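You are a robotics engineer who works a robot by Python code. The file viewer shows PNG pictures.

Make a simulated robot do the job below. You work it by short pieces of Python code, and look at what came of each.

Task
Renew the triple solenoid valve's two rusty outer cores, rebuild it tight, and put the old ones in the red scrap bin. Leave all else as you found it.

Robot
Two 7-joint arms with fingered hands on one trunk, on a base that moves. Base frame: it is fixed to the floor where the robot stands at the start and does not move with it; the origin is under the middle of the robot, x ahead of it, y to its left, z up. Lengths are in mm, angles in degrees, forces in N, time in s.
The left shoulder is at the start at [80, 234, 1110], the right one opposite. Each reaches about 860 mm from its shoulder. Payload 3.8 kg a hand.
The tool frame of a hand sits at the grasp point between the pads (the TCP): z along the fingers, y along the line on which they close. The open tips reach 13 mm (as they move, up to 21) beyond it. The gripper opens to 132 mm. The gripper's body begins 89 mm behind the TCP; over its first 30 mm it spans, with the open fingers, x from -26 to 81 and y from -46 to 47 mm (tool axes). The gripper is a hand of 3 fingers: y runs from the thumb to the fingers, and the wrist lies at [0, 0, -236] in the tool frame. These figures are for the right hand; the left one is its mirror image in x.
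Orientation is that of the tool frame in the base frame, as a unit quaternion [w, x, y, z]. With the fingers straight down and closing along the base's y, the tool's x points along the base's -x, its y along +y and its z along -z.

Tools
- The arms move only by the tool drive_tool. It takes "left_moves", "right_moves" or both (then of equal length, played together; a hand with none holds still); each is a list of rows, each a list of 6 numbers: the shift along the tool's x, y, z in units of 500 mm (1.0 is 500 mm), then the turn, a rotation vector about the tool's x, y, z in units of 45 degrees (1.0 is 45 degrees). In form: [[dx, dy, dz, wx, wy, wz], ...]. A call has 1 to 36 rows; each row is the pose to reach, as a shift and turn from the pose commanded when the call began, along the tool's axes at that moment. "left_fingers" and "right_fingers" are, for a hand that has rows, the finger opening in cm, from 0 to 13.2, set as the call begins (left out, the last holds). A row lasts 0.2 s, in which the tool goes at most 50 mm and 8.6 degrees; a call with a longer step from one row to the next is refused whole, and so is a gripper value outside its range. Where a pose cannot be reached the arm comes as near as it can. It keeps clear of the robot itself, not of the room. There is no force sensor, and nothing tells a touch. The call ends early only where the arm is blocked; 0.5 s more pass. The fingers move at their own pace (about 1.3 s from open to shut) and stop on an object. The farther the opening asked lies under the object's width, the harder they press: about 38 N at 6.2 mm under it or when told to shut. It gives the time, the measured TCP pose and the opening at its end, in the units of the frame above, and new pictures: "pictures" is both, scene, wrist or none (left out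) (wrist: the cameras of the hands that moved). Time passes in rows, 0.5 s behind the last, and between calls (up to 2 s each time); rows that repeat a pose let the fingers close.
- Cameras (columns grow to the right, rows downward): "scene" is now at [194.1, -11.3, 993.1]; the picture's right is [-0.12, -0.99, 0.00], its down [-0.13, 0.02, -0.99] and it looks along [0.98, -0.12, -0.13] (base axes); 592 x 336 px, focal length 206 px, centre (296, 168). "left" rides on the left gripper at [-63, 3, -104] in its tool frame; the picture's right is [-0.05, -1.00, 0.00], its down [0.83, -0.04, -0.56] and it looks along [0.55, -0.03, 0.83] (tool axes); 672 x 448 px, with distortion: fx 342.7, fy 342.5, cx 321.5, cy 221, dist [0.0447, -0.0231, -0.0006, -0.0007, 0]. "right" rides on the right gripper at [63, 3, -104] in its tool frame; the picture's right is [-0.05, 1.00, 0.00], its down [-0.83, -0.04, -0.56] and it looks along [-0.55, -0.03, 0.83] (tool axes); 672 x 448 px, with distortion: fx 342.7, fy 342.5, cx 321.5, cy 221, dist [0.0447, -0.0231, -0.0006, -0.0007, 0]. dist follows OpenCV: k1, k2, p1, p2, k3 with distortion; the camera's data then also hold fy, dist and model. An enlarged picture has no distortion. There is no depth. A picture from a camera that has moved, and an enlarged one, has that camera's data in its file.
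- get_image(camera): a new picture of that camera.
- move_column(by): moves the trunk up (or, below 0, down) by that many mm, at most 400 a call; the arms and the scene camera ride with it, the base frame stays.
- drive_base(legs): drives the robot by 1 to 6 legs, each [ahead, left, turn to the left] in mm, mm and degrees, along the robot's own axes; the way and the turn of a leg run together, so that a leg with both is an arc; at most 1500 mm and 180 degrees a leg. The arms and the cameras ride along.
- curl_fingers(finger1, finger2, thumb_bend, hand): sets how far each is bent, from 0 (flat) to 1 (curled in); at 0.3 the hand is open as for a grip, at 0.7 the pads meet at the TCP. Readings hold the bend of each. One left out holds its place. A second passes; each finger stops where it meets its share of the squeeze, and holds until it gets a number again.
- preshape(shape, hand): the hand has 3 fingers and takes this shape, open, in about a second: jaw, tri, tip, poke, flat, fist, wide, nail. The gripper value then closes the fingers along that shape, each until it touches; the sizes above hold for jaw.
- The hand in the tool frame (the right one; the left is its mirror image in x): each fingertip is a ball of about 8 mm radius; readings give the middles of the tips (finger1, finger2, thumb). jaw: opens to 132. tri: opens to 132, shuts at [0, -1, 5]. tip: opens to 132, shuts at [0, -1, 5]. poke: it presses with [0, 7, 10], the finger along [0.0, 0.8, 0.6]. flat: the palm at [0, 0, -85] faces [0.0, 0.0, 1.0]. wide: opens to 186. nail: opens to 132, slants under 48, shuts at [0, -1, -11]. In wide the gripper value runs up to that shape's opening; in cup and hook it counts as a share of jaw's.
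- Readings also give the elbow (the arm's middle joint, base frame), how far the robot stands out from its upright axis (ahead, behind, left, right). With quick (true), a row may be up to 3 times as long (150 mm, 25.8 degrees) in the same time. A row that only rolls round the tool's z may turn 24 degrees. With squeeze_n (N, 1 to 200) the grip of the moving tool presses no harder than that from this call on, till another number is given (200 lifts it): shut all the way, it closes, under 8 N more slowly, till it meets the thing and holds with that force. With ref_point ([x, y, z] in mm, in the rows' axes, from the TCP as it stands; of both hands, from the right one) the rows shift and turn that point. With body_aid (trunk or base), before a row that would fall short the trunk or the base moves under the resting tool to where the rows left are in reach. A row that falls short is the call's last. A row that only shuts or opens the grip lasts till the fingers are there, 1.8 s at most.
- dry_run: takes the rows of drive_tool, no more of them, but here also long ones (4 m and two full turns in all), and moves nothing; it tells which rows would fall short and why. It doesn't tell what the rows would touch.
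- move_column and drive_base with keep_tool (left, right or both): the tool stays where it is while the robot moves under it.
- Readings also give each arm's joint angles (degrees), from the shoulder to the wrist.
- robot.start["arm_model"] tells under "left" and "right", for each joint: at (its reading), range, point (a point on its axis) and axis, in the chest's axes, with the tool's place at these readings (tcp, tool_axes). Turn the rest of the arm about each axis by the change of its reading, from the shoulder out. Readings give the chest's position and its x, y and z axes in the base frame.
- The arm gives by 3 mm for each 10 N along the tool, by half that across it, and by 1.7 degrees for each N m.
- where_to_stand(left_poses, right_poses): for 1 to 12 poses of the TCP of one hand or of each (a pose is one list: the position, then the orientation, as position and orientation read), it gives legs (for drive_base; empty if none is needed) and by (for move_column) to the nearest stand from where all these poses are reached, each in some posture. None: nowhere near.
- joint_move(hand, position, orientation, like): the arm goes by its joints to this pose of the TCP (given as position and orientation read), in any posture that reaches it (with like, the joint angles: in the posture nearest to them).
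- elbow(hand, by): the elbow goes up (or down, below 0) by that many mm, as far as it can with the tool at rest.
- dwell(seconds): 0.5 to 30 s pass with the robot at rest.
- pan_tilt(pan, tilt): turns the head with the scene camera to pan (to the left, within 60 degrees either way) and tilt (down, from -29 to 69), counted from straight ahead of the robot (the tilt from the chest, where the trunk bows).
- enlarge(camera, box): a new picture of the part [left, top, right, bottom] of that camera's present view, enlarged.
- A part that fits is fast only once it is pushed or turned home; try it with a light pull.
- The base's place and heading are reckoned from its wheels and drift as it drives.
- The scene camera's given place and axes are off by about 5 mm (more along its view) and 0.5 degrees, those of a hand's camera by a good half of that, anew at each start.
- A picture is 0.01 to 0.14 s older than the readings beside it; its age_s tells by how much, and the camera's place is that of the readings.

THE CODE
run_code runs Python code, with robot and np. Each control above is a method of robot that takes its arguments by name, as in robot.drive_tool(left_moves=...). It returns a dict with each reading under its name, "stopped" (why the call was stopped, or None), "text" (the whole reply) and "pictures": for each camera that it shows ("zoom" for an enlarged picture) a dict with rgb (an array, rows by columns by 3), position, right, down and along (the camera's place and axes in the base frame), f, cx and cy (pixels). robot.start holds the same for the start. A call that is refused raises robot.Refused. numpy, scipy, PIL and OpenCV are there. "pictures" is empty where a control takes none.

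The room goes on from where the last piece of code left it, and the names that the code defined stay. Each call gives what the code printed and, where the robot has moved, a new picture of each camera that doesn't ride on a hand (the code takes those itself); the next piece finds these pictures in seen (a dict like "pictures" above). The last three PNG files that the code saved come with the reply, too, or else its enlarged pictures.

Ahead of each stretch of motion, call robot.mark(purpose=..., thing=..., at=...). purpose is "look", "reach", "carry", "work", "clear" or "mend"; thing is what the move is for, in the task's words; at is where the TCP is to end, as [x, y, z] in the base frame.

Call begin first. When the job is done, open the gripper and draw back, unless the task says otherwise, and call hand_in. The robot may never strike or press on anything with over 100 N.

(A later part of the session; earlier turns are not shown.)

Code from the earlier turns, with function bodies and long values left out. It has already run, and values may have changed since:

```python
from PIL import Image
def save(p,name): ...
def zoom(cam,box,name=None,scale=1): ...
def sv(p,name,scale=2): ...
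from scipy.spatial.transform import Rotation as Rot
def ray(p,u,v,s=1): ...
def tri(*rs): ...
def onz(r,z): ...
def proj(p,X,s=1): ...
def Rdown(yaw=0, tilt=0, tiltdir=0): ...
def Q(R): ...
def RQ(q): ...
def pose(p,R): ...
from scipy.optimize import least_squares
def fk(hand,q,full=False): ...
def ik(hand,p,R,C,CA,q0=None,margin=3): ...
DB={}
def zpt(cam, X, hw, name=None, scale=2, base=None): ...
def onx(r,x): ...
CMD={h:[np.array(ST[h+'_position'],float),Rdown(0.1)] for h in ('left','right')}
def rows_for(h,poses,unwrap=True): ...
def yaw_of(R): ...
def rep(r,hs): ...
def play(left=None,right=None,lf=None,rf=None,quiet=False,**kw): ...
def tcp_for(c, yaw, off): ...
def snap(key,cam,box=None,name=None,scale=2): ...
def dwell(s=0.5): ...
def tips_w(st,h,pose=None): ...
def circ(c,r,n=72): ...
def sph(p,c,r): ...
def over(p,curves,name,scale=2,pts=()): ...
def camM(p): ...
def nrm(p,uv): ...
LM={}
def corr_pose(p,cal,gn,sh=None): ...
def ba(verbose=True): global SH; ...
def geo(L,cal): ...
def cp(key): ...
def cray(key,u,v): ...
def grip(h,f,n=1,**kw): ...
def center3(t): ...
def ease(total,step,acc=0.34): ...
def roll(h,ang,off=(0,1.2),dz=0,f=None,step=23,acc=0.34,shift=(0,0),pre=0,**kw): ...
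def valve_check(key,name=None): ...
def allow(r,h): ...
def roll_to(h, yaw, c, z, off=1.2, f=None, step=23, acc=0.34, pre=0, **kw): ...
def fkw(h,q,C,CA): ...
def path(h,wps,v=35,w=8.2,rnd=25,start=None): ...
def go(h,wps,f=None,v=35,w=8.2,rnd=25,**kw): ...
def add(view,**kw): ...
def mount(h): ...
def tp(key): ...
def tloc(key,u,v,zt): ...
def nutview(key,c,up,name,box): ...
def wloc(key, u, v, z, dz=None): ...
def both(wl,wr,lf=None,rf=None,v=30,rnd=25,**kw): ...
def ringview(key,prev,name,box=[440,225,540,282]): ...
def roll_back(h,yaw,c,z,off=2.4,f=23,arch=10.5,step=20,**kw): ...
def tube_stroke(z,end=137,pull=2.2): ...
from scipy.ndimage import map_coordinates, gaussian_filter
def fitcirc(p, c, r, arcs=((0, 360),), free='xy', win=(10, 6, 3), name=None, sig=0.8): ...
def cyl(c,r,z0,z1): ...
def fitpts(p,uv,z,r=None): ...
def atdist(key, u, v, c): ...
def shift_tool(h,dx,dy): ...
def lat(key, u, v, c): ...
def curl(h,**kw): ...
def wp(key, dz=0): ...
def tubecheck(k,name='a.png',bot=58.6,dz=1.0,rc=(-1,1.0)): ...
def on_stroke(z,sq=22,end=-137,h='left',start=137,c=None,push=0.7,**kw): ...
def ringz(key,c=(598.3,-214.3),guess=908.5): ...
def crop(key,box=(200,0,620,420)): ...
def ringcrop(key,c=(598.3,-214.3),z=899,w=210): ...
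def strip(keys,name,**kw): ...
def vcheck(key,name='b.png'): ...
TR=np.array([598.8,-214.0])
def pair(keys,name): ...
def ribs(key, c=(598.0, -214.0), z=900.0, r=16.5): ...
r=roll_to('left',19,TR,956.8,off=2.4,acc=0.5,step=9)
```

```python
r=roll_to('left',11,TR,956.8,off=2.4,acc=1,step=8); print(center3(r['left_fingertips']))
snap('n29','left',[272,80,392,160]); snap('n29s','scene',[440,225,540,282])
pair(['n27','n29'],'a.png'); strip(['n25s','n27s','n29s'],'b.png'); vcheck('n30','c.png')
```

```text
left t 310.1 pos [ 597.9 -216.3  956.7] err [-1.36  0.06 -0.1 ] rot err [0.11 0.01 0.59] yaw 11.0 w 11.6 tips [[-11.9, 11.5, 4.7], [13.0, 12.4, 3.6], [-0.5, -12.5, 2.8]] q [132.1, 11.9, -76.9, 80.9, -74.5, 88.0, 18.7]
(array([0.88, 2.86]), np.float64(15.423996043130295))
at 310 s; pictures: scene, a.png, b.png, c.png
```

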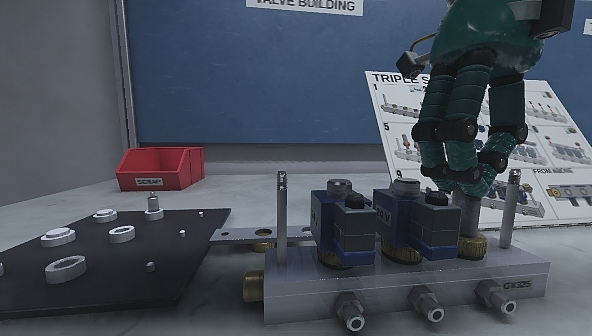

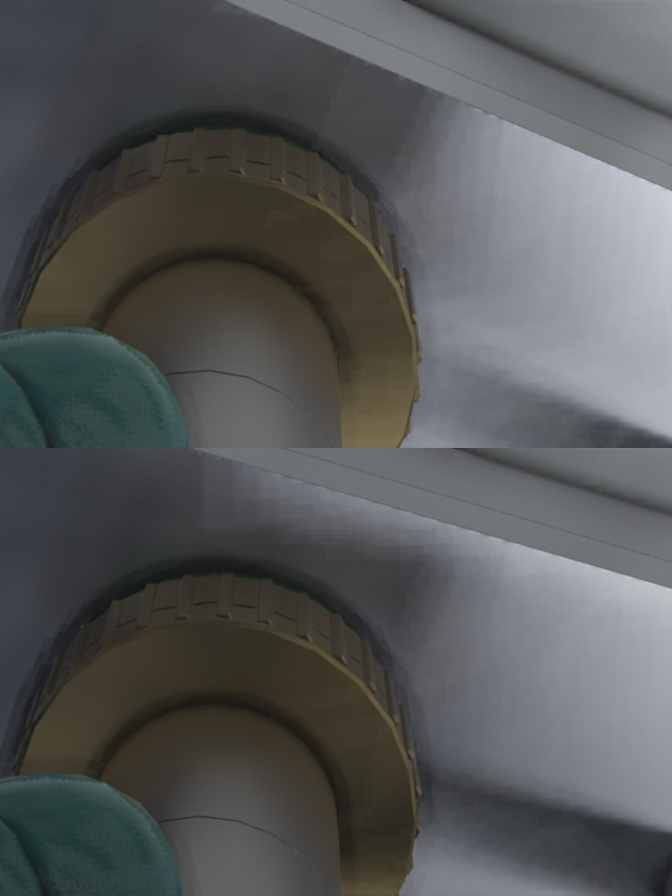

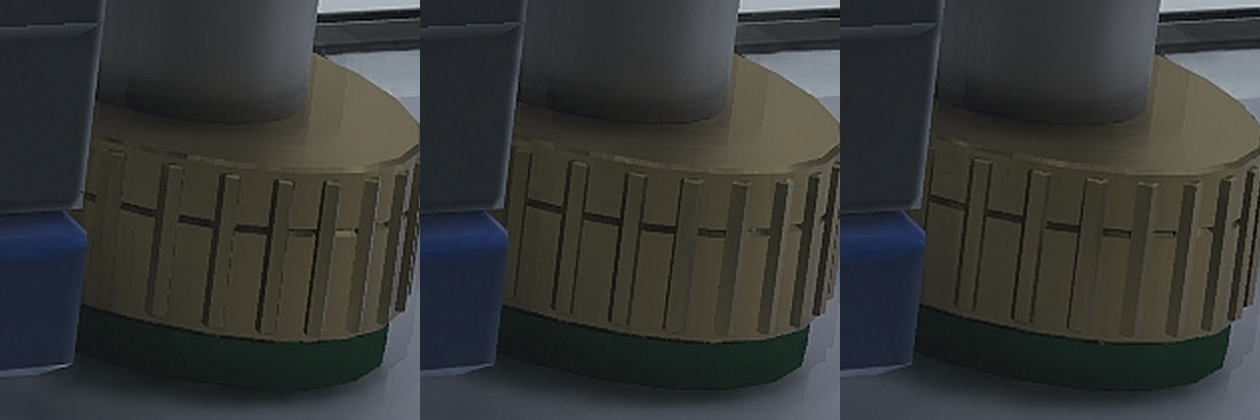

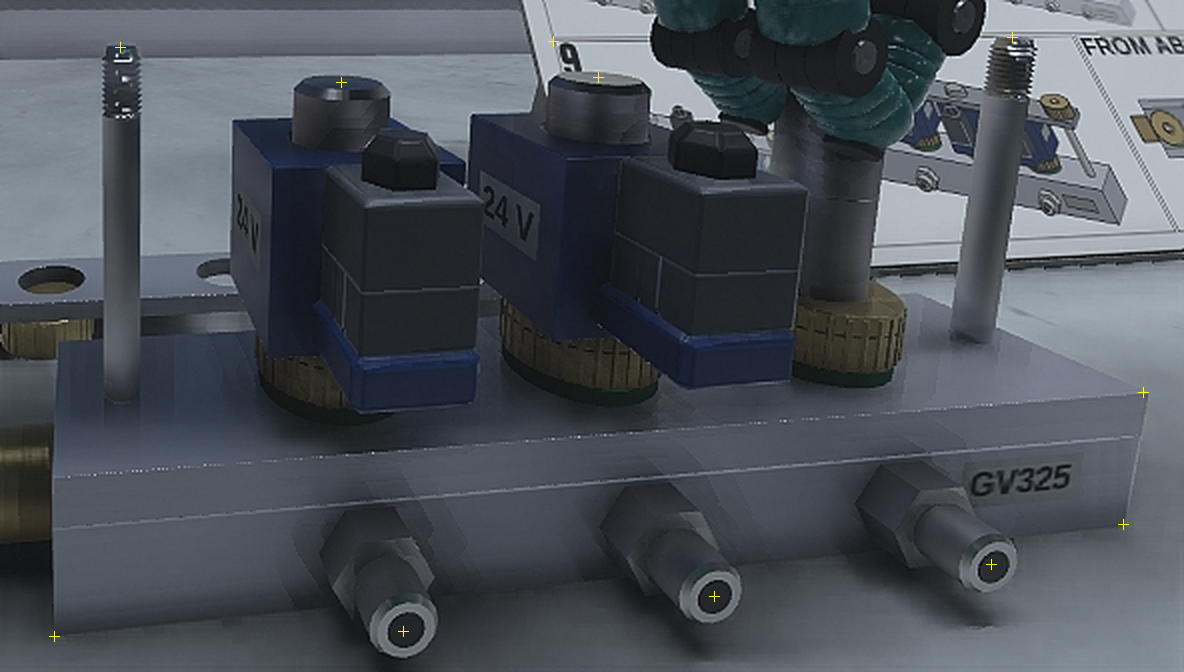

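```python
r=roll_to('left',-5,TR,956.8,off=2.4,acc=1,step=8); print(center3(r['left_fingertips']))
snap('n31','left',[272,80,392,160]); snap('n31s','scene',[440,225,540,282])
pair(['n29','n31'],'a.png'); strip(['S30','n27s','n29s','n31s'],'b.png'); vcheck('n32','c.png')
```

```text
left t 310.9 pos [ 595.3 -215.   956.6] err [-3.29  1.39 -0.2 ] rot err [0.02 0.46 0.41] yaw -5.0 w 11.4 tips [[-12.0, 13.1, 4.4], [12.1, 10.9, 4.1], [-0.5, -12.5, 2.8]] q [131.0, 11.8, -75.6, 81.1, -75.4, 89.0, 3.0]
(array([-0.79,  2.75]), np.float64(15.253630841234012))
at 311 s; pictures: scene, a.png, b.png, c.png
```

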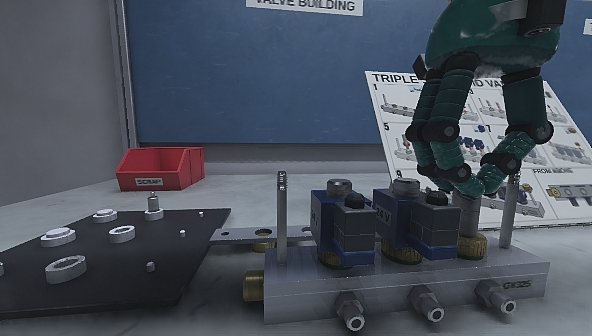

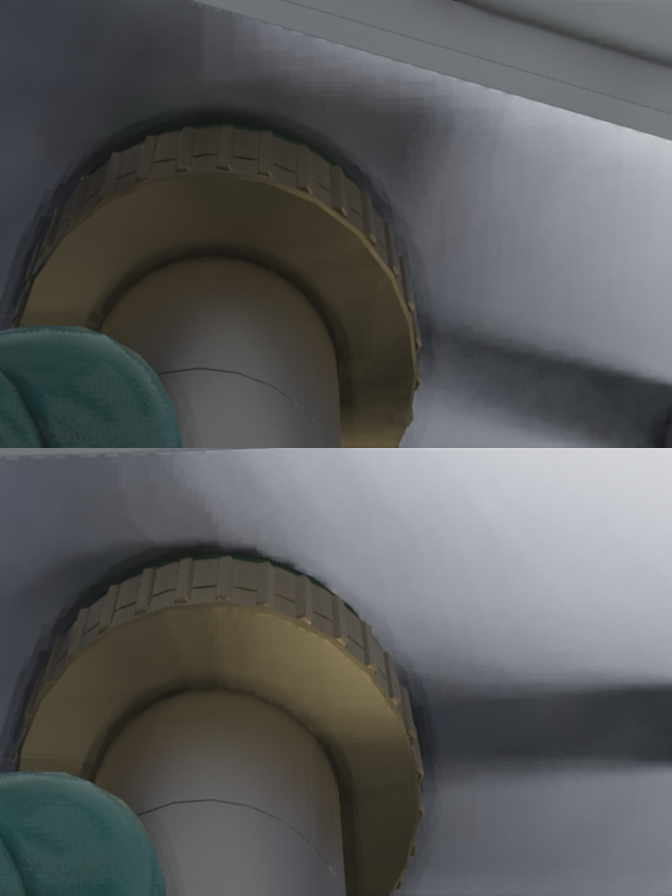

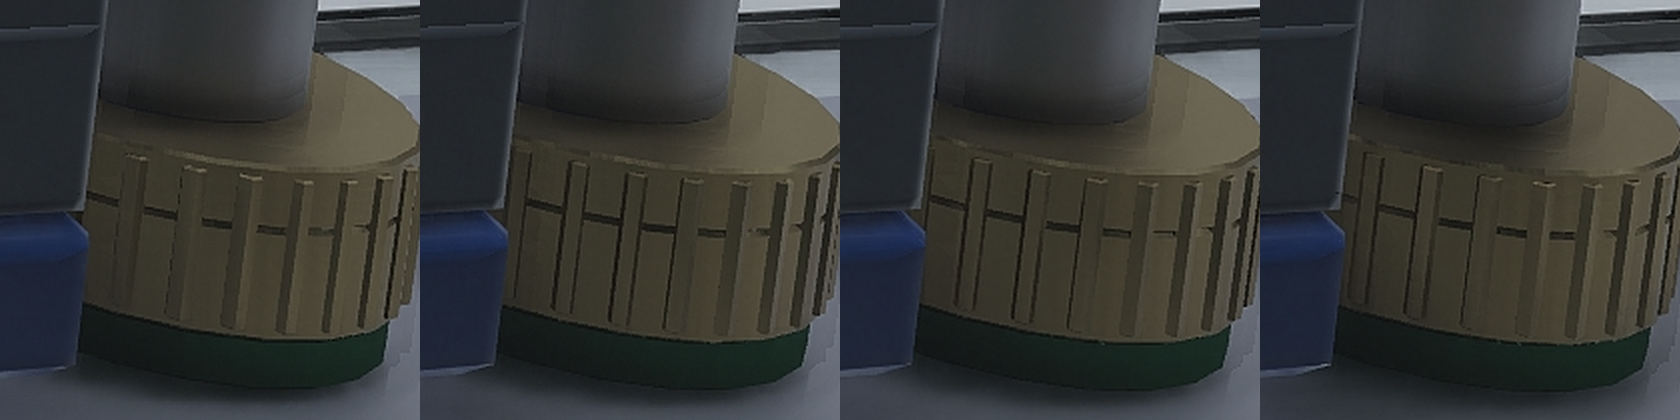

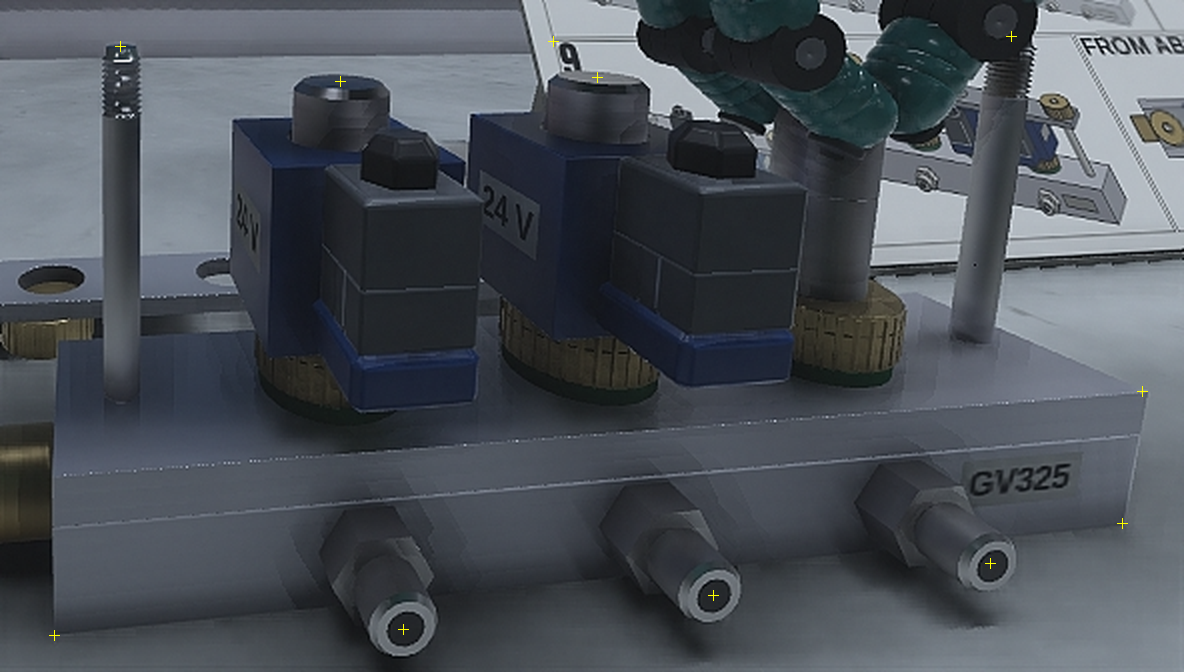

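```python
def prof(key,c,angs=(135,140,145,150,155,160),r=16.3):
    p=cp(key); I=p['rgb'].astype(float); Z=np.arange(888,912,0.05); V=0
    for a in np.arange(angs[0],angs[-1],0.5):
        U=np.array([proj(p,[c[0]+r*np.cos(np.radians(a)),c[1]+r*np.sin(np.radians(a)),zz]) for zz in Z])
        V=V+np.array([map_coordinates(I[:,:,ch],[U[:,1]-.5,U[:,0]-.5],order=1,mode='nearest') for ch in range(3)])
    return Z,V/len(np.arange(angs[0],angs[-1],0.5))
def edges(key,c=(597.2,-213.7),**kw):
    Z,V=prof(key,c,**kw); from scipy.ndimage import gaussian_filter1d as g1
    def pk(s,a,b):
        m=(Z>a)&(Z<b); w=np.clip(s[m]-0.5*s[m].max(),0,None); return round(float((Z[m]*w).sum()/w.sum()),2)
    ob=pk(-g1(V[2],2,order=1),890.5,893.5); rb=pk(g1(V[0],2,order=1),894,901); L=V.sum(0); ln=pk(g1(L,3,order=2),rb+7,rb+10)
    return ob,rb,ln,round(rb-ob,2),round(ln-ob,2)
for k in ['S30','S31','S32','n18','n20','n22s','n23s','n25s','n27s','n29s','n31s']: print(k,edges(k))
```

```text
S30 (891.05, 896.25, 904.34, 5.2, 13.29)
S31 (891.89, 896.87, 904.86, 4.98, 12.97)
S32 (892.85, 897.62, 905.67, 4.77, 12.82)
n18 (891.47, 897.91, 905.93, 6.44, 14.46)
n20 (891.01, 896.46, 904.53, 5.45, 13.52)
n22s (892.23, 896.4, 904.45, 4.17, 12.22)
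n23s (892.33, 896.2, 904.26, 3.87, 11.93)
n25s (891.02, 896.15, 904.2, 5.13, 13.18)
n27s (891.22, 896.13, 904.18, 4.91, 12.96)
n29s (891.35, 895.99, 904.07, 4.64, 12.72)
n31s (891.52, 895.93, 904.01, 4.41, 12.49)
at 311 s; pictures: none, as the robot has not moved
```

```python
r=roll_to('left',-21,TR+[0.8,0],956.8,off=2.4,acc=1,step=8); print(center3(r['left_fingertips']))
snap('n33','left',[272,80,392,160]); snap('n33s','scene',[440,225,540,282]); print(edges('n33s'))
pair(['n31','n33'],'a.png'); strip(['S30','n29s','n31s','n33s'],'b.png'); vcheck('n34','c.png')
```

```text
left t 311.8 pos [ 596.4 -214.6  956.4] err [-2.34  1.64 -0.4 ] rot err [0.49 0.14 0.27] yaw -21.0 w 10.9 tips [[-11.8, 14.0, 5.4], [12.0, 7.5, 3.8], [-0.5, -12.5, 2.8]] q [130.3, 11.4, -74.6, 81.0, -76.4, 90.3, -12.8]
(array([-2.17,  2.45]), np.float64(15.040988210976575))
(892.85, 896.7, 904.79, 3.85, 11.94)
at 312 s; pictures: scene, a.png, b.png, c.png
```

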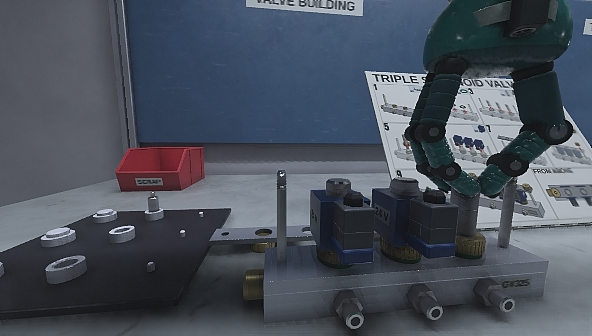

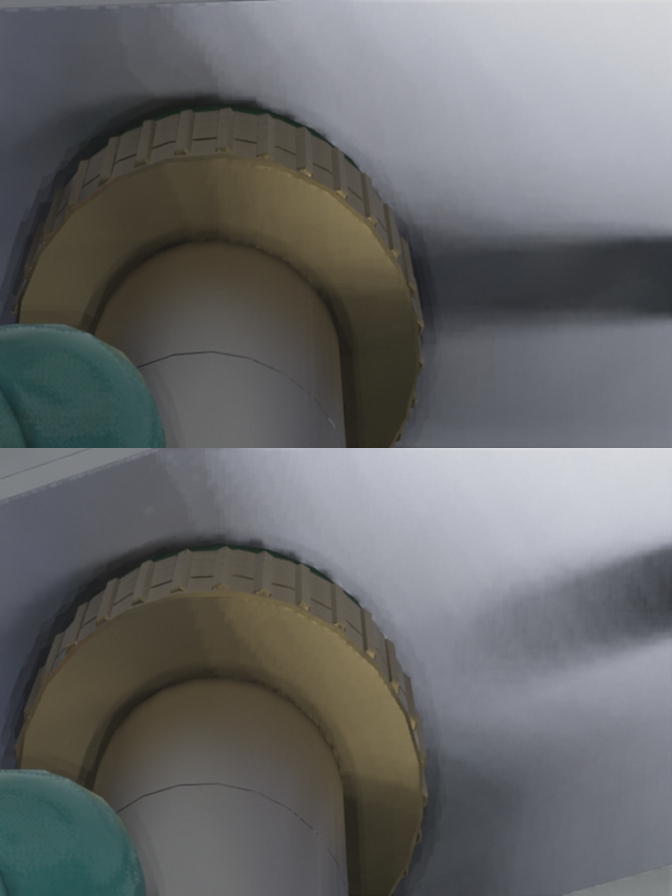

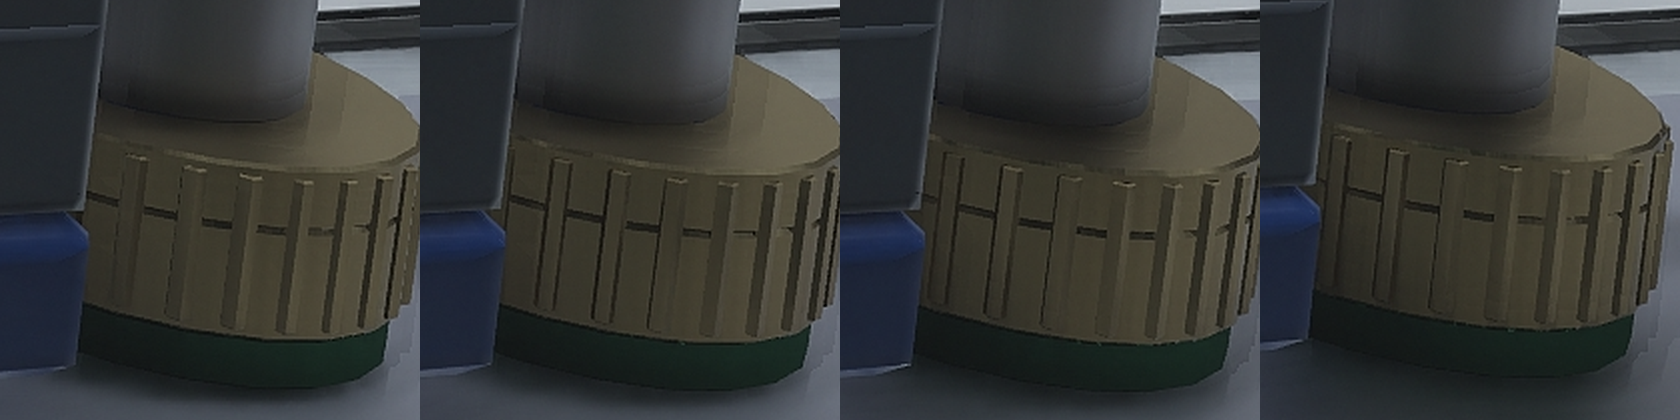

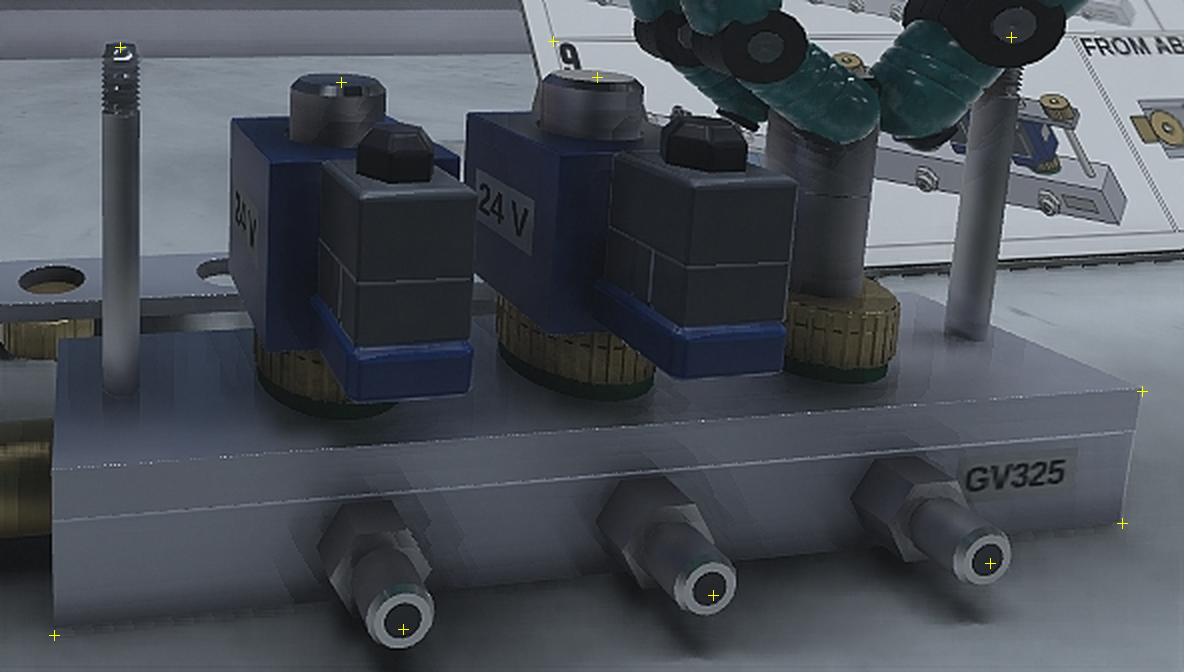

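```python
print({k:np.round(v,1) for k,v in LM.items()})
snap('n35','right',[100,60,580,380],'a.png')
```

```text
{'studR': array([ 597.3, -259.4,  967. ]), 'tubeR': array([ 596.9, -213.3,  959.1]), 'tubeM': array([ 596.5, -155.3,  959.1]), 'tubeL': array([596.1, -97.3, 959.1]), 'studL': array([595.6, -51.3, 967. ]), 'bFRT': array([ 581.6, -273.3,  953. ]), 'bFLT': array([579.7, -37.5, 953.1]), 'nozR': array([ 555.1, -213.7,  872.4]), 'nozM': array([ 554.5, -155.6,  872.3]), 'nozL': array([554.2, -97.2, 872.1]), 'bodyFRB': array([ 573.1, -273.2,  860.7]), 'bodyFRT': array([ 573.7, -273.3,  891.8]), 'bodyFLB': array([571.5, -37.7, 860.6]), 'pin1': array([635.2,  70.4, 874.8]), 'pin2': array([705.3,  70.1, 874.8]), 'pin3': array([775.1,  69.7, 874.8]), 'cup2': array([705.6, 140. , 880. ]), 'core1': array([635.2, 140.2, 909.9]), 'core3': array([775.3, 139.7, 909.9]), 'st3': array([775.4, 209.6, 881.7]), 'st2': array([705.1, 209.9, 881.7]), 'st1': array([635. , 210. , 881.7]), 'cardc': array([ 738.1, -235.6,  946.5]), 'c1': array([ 574.4, -220.5, 1002.8]), 'c2': array([ 573.9, -210.9, 1035.4]), 'c3': array([ 584.6, -298.4, 1007.2]), 'binFL': array([993.1, 331.7, 860.8]), 'binFR': array([991. , 186.6, 860.9]), 'bar1': array([ 853.8, -201.3,  871.4]), 'bar2': array([ 853.4, -141.4,  872.2]), 'bar1f': array([ 790.8, -201.9,  873.7]), 'bar2f': array([ 795.4, -141.5,  871.4]), 'matFR': array([595.9,  29.9, 860.9])}
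at 312 s; pictures: a.png
```

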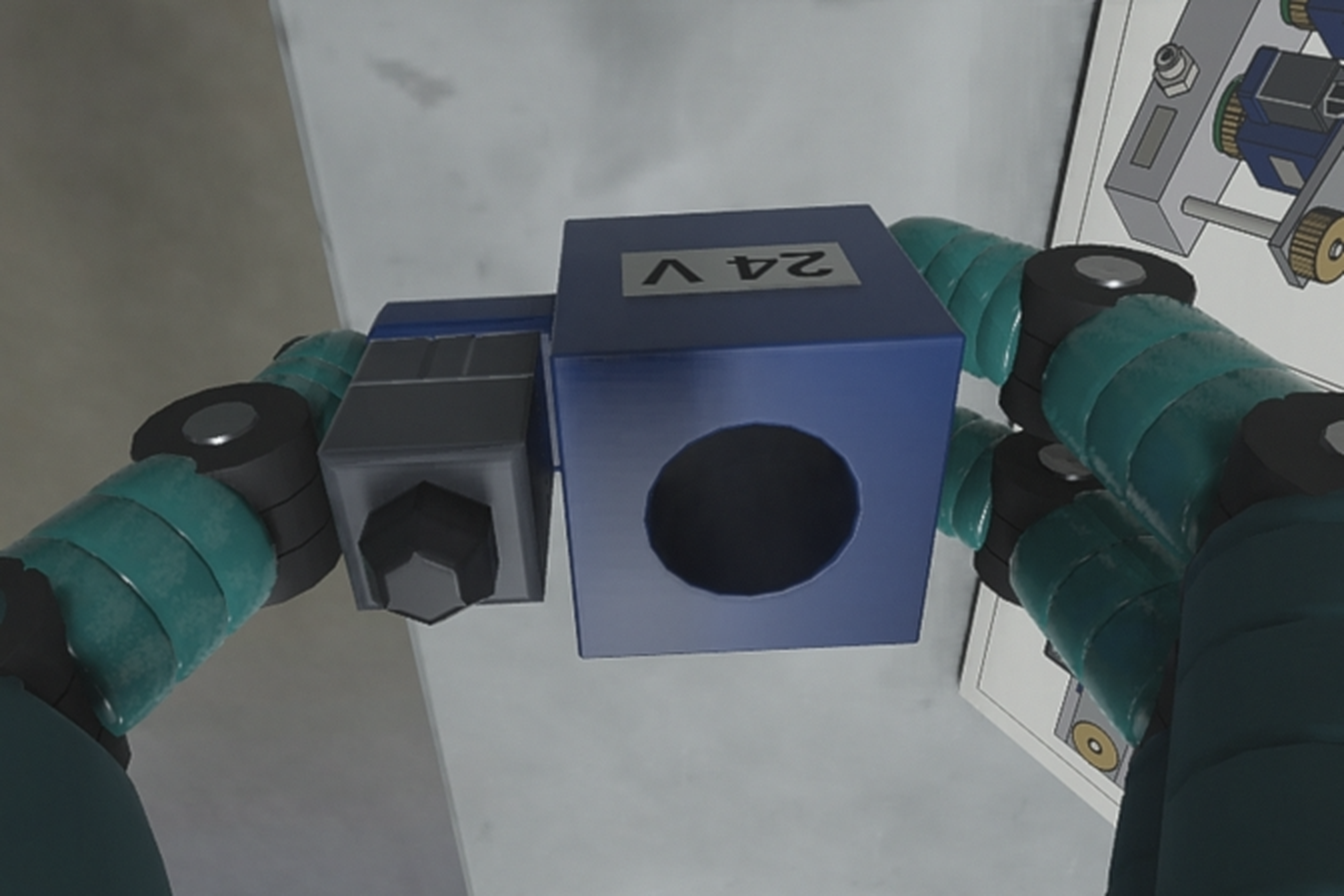

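```python
def coilfit(key,uv,x0=(0,12,-26),sgn=1,free_size=False):
    # uv: top front-cam, top back-cam, top back-far, top front-far, bottom front-cam, bottom back-cam ; tool frame
    p=tp(key)
    def model(x):
        a=19 if not free_size else x[6]; hgt=39 if not free_size else x[7]
        M=np.array([[19*sgn,-a,0],[19*sgn,a,0],[-19*sgn,a,0],[-19*sgn,-a,0],[19*sgn,-a,hgt],[19*sgn,a,hgt]],float)
        return Rot.from_rotvec(np.radians(x[3:6])).apply(M)+x[:3]
    f=lambda x: np.concatenate([proj(p,X,2)-np.array(q) for X,q in zip(model(x),uv) if q is not None])
    s=least_squares(f,np.r_[x0,0,0,0,19,39] if free_size else np.r_[x0,0,0,0.]); x=s.x
    bot=Rot.from_rotvec(np.radians(x[3:6])).apply([0,0,39])+x[:3]
    print('top',x[:3],'rot',x[3:],'bottom',bot,'res',np.abs(s.fun).max().round(1)); return x,bot
uv=[(553,358),(963,336),(919,641),(581,658),(565,220),(868,205)]
coilfit('n35',uv); coilfit('n35',uv,free_size=True)
print(fitcirc(tp('n35'),[0,13,-26],10.5,free='xyr',win=(25,10,4)))
```

```text
top [ -0.07  12.03 -24.63] rot [ 0.45 -2.09  0.11] bottom [-1.49 11.72 14.34] res 1.6
top [ -0.12  12.04 -24.53] rot [ 0.55 -1.93  0.14 19.06 38.49] bottom [-1.43 11.67 14.45] res 1.2
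(array([  0.83,  11.7 , -26.  ,  10.9 ]), 0.22)
at 312 s; pictures: none, as the robot has not moved
```

```python
robot.mark(purpose='clear',thing='right tube',at=[586,40,1000])
p0,R0=CMD['left']
r=play(left=[(p0,R0),(p0+[0,0,3],R0),(p0+[0,0,12],R0),(p0+[0,0,26],R0)],lf=21,quiet=True)
robot.mark(purpose='carry',thing='right coil',at=[586.2,-213,921.3])
PL=path('left',[(CMD['left'][0]+[0,6,22],-23),([586,40,1005],-90)],v=35,rnd=15)
PR=[tuple(CMD['right'])]*2+path('right',[([586,-225,1000],270.6),([586.3,-212,992],270.6),([586.3,-212,979],270.6)],v=[35,15,10],rnd=10)
r=play(left=PL,right=PR,lf=76)
snap('n36','right',[100,60,580,380],'a.png'); snap('n37','scene',[400,130,540,240],'b.png'); vcheck('n38','c.png')
```

```text
left t 317.1 pos [ 585.1   41.  1004.4] err [-0.9  1.  -0.6] rot err [-0.08  0.08 -0.  ] yaw -90.0 w 75.8 tips [[-12.5, 46.5, 6.1], [12.5, 45.2, 5.5], [-0.5, -46.9, 4.3]] q [114.7, 54.0, -56.3, 125.3, -70.0, 101.1, -79.6]
right t 317.1 pos [ 587.6 -212.6  976.6] err [ 1.3 -0.6 -2.4] rot err [ 0.32  0.   -0.11] yaw 270.6 w 55.8 tips [[12.0, 35.8, 5.7], [-12.5, 35.6, 4.9], [-0.6, -37.0, 4.5]] q [99.5, 75.1, -47.6, 134.6, -71.0, 100.8, -95.0]
at 317 s; pictures: scene, a.png, b.png, c.png
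```

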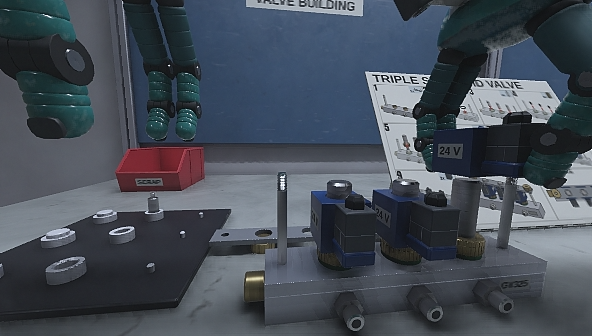

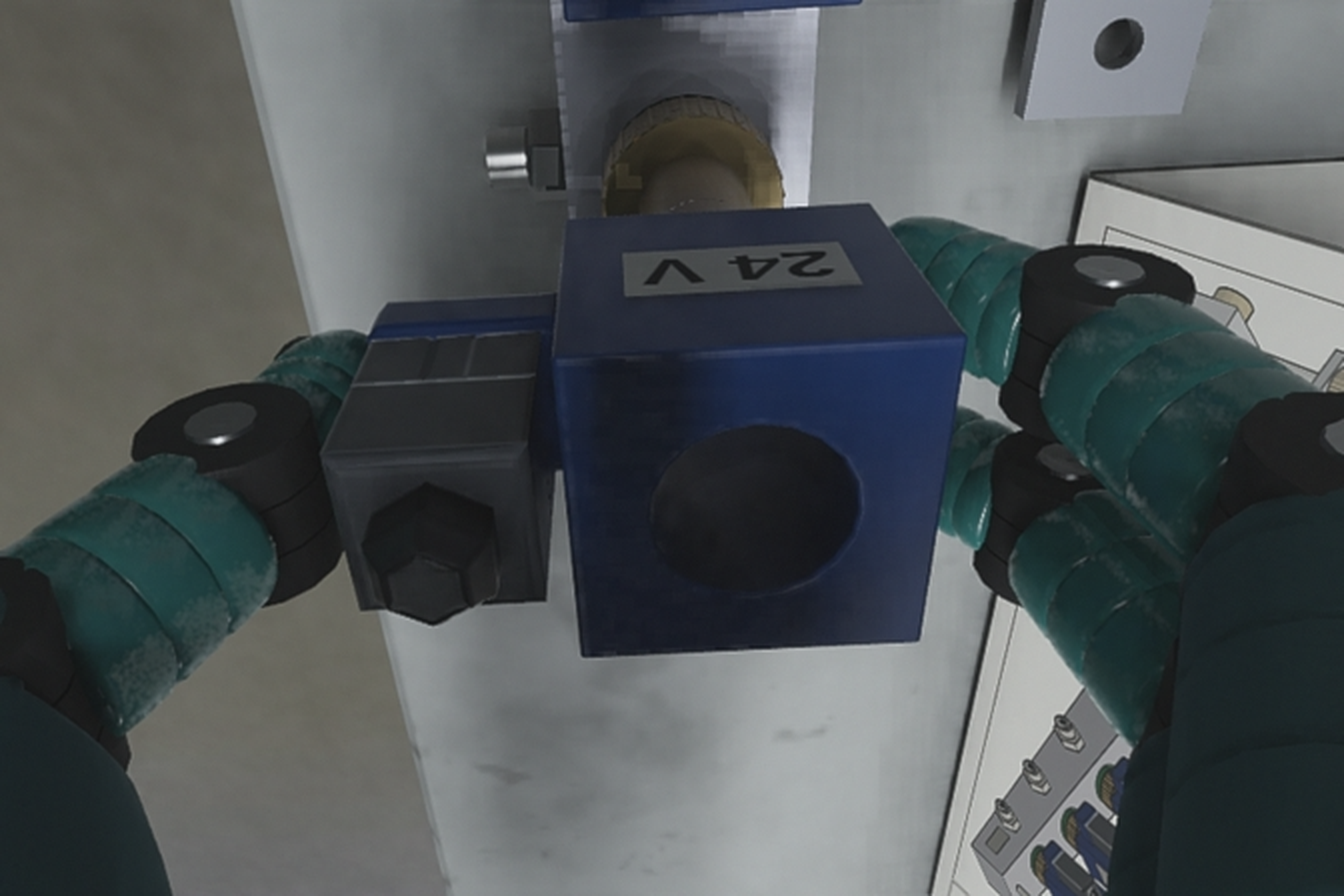

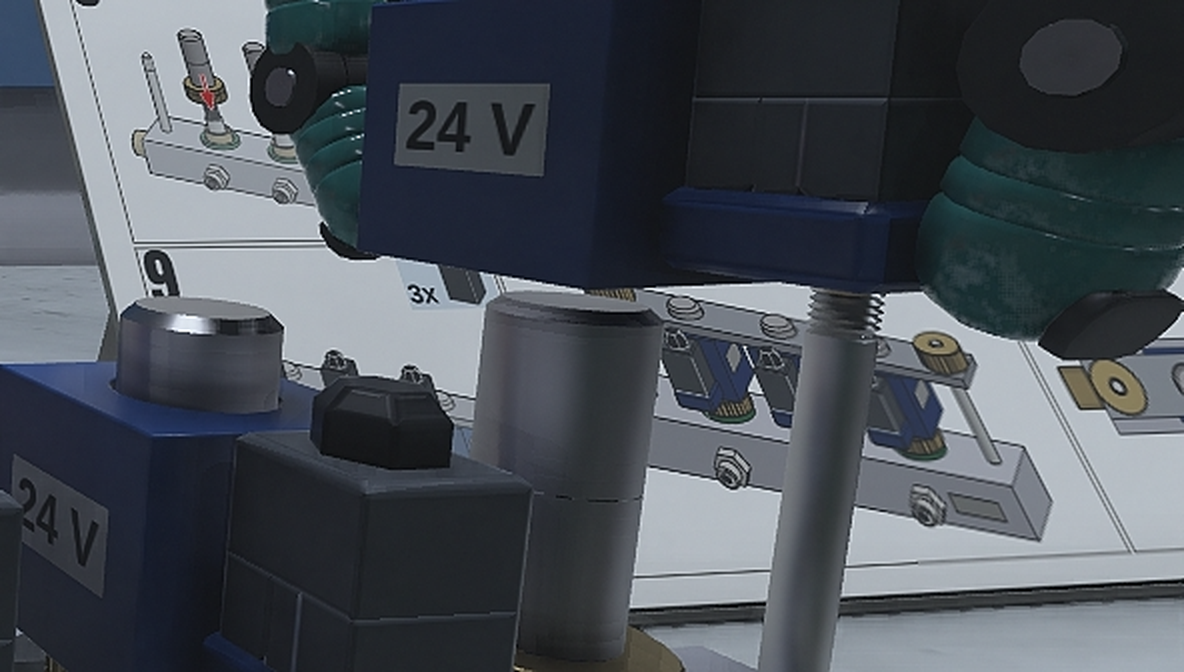

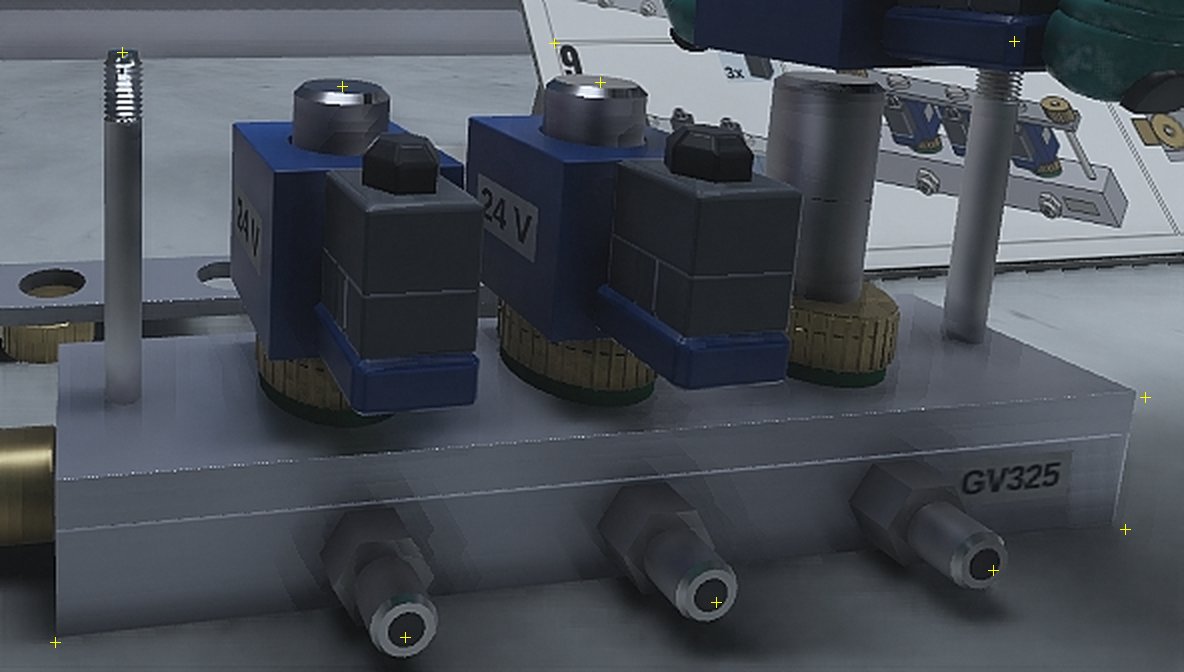

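```python
VS=np.zeros(3)
def vmove(X,s=None):
    s=VS if s is None else s
    c=np.array([596.5,-155.3,0]); return Rot.from_euler('z',s[2],degrees=True).apply(np.array(X,float)-c)+c+[s[0],s[1],0]
def vfit(key,pk):
    global VS
    p=cp(key); s=least_squares(lambda s: np.concatenate([proj(p,vmove(LM[k],s),2)-np.array(q) for k,q in pk.items()]),np.zeros(3)); VS=s.x
    print('valve shift',VS,'res',np.round(s.fun,1)); print({k:np.round(vmove(LM[k])[:2],1) for k in('studR','tubeR','tubeL','studL')})
vfit('n38',dict(bodyFRT=(1133,391),bodyFRB=(1113,523),bodyFLB=(55,636),nozL=(403,629),nozM=(708,593),nozR=(981,562),studL=(122,50),tubeL=(341,85),tubeM=(595,80)))
snap('n39','right',[280,75,420,168]); p=tp('n39'); zt=977.5
x,e=fitcirc(p,[0,12,zt-908],16.3,arcs=((-80,80),),free='xy',win=(25,10,4)); print(x,e)
over(p,[circ(x[:3],x[3]),circ([x[0],x[1],zt-896],16.3)],'a.png')
c=vmove(LM['tubeR'])[:2]
A=onx if False else None
for nm,(u,v) in dict(tubeL=(484,310),tubeR=(663,325),coilBL=(360,252),coilFL=(586,288)).items(): print(nm,lat('n37',u,v,c))
```

```text
valve shift [1.88 0.   0.19] res [-0.5  0.5 -0.2 -1.   1.2 -0.8 -0.9 -0.1  0.7  0.9  1.1 -0.  -0.4  1.1 -0.8  0.4 -0.5  0.8]
{'studR': array([ 599.6, -259.4]), 'tubeR': array([ 599. , -213.2]), 'tubeL': array([597.8, -97.3]), 'studL': array([597.1, -51.3])}
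[-0.15 12.18 69.5  16.3 ] 1.27
tubeL (9.76, 956.39, array([0.73, 0.68]))
tubeR (-10.05, 956.88, array([0.73, 0.68]))
coilBL (25.72, 963.63, array([0.73, 0.68]))
coilFL (-1.47, 961.03, array([0.73, 0.68]))
at 317 s; pictures: a.png
```

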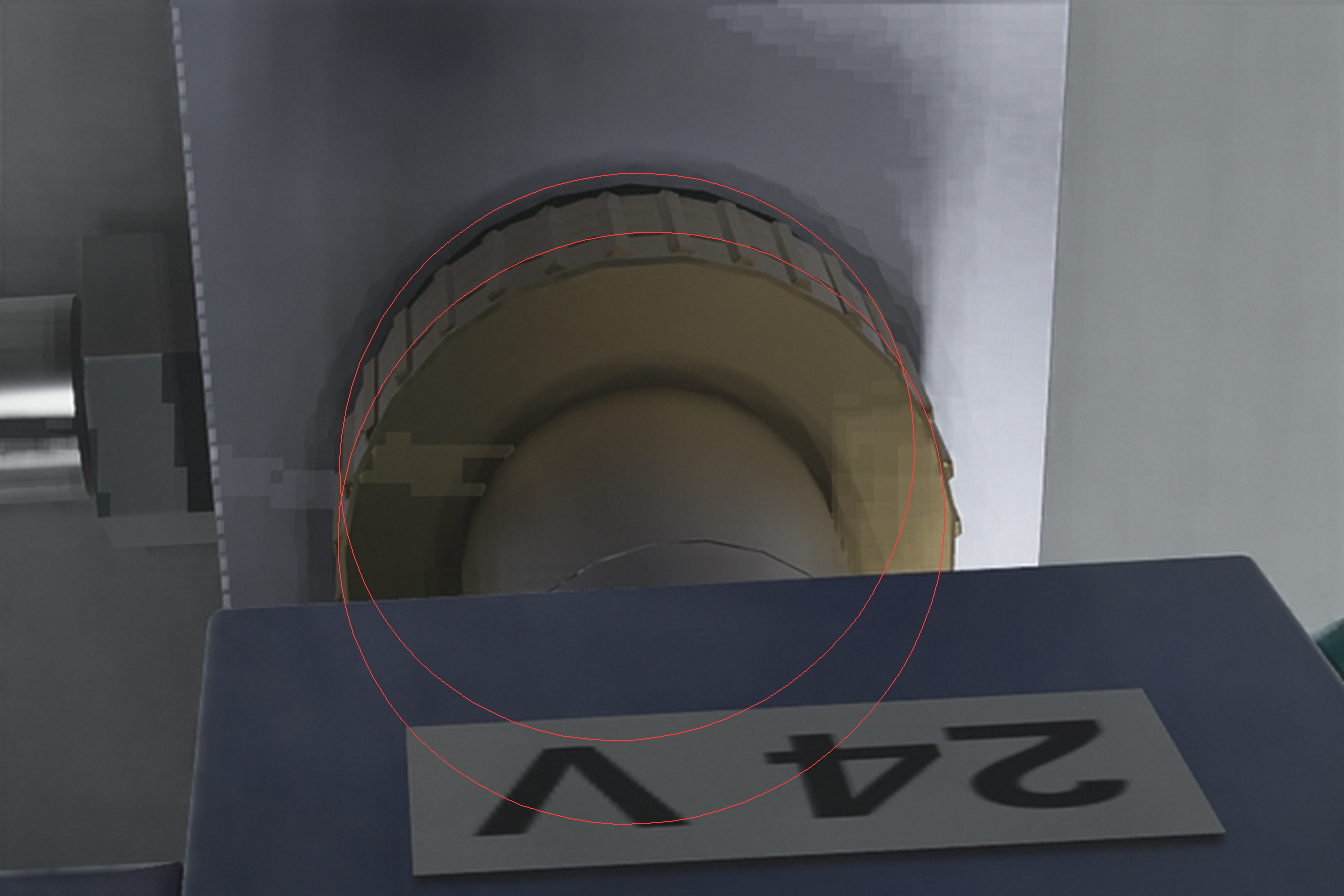

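```python
r=go('right',[([587.0,-212.1,966],270.6),([587.0,-212.9,922.2],270.6)],v=[6,11],rnd=3)
snap('n40','right',[100,60,580,380],'a.png'); snap('n41','scene',[400,150,560,280],'b.png')
```

```text
right t 319.1 pos [ 586.4 -214.6  921.8] err [-0.6 -1.7 -0.4] rot err [ 0.24 -0.08 -0.11] yaw 270.6 w 55.8 tips [[12.0, 35.8, 5.7], [-12.5, 35.6, 4.9], [-0.6, -37.0, 4.5]] q [93.1, 74.9, -52.0, 137.6, -80.1, 95.8, -95.3]
at 319 s; pictures: scene, a.png, b.png
```

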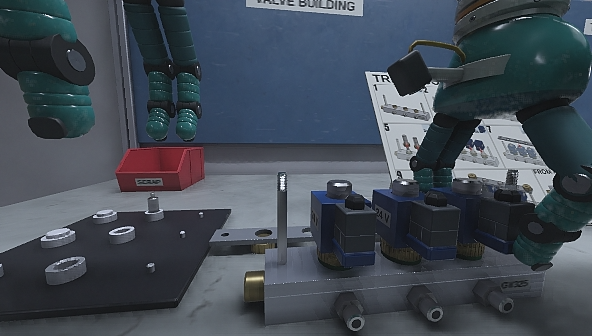

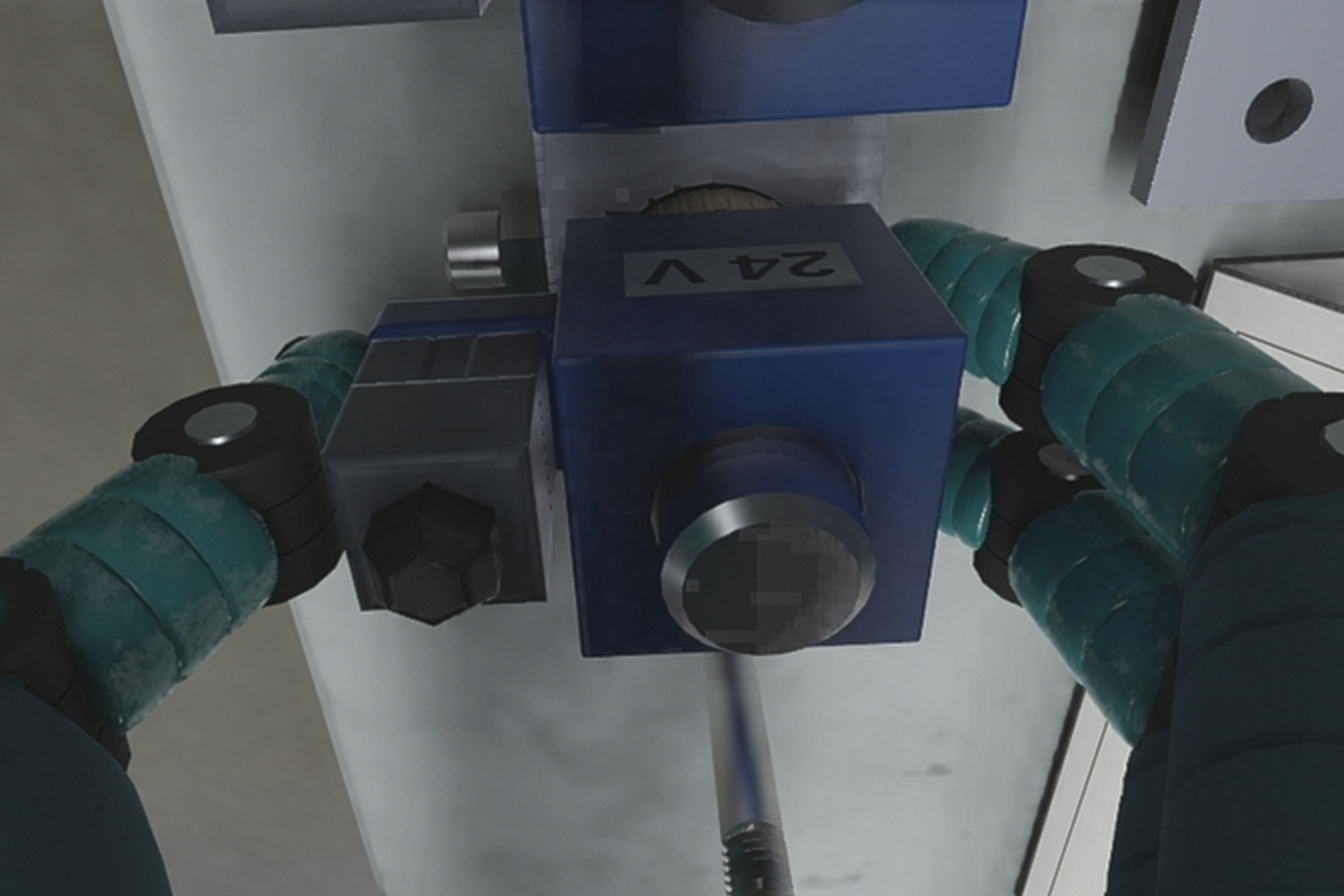

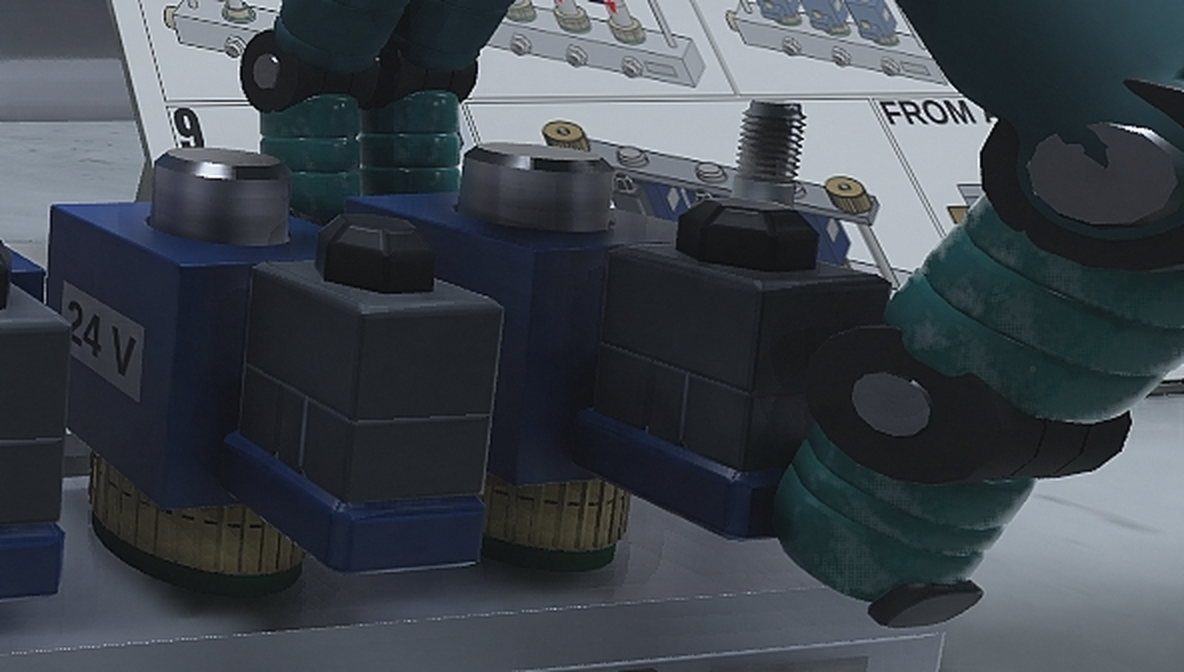

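```python
robot.mark(purpose='clear',thing='right coil',at=[600,-330,1005])
p0,R0=CMD['right']
r=play(right=[(p0,R0),(p0,R0),(p0+[0,0,6],R0),(p0+[0,0,25],R0)],rf=76,quiet=True)
CLc=np.array([587.5,-97.4,923.0])
robot.mark(purpose='reach',thing='left coil',at=list(CLc))
PR=path('right',[(p0+[0,0,80],268),([600,-330,1010],190)],v=[28,30],rnd=12)
PL=[tuple(CMD['left'])]*3+path('left',[([587.5,-97.4,1000],-89.8),([587.5,-97.4,972],-89.8)],v=[28,14],rnd=14)
print(len(PL),len(PR))
r=play(left=PL,right=PR,rf=30)
snap('n42','left',[92,60,572,380],'a.png'); vcheck('n43','c.png')
```

```text
11 13
left t 324.3 pos [587.8 -95.3 970.2] err [ 0.3  2.1 -1.8] rot err [-0.08  0.08 -0.04] yaw -89.8 w 75.8 tips [[-12.5, 46.5, 6.1], [12.5, 45.2, 5.5], [-0.5, -46.9, 4.3]] q [120.3, 30.2, -65.7, 107.8, -78.6, 96.7, -74.7]
right t 324.3 pos [ 599.5 -329.1 1008.8] err [-0.5  0.9 -1.2] rot err [ 0.11  0.01 -0.13] yaw 190.0 w 30.5 tips [[12.0, 22.7, 4.9], [-12.0, 22.9, 5.0], [0.0, -24.5, 4.1]] q [97.7, 100.4, -48.8, 128.9, -65.1, 98.0, -42.7]
at 324 s; pictures: scene, a.png, c.png
```

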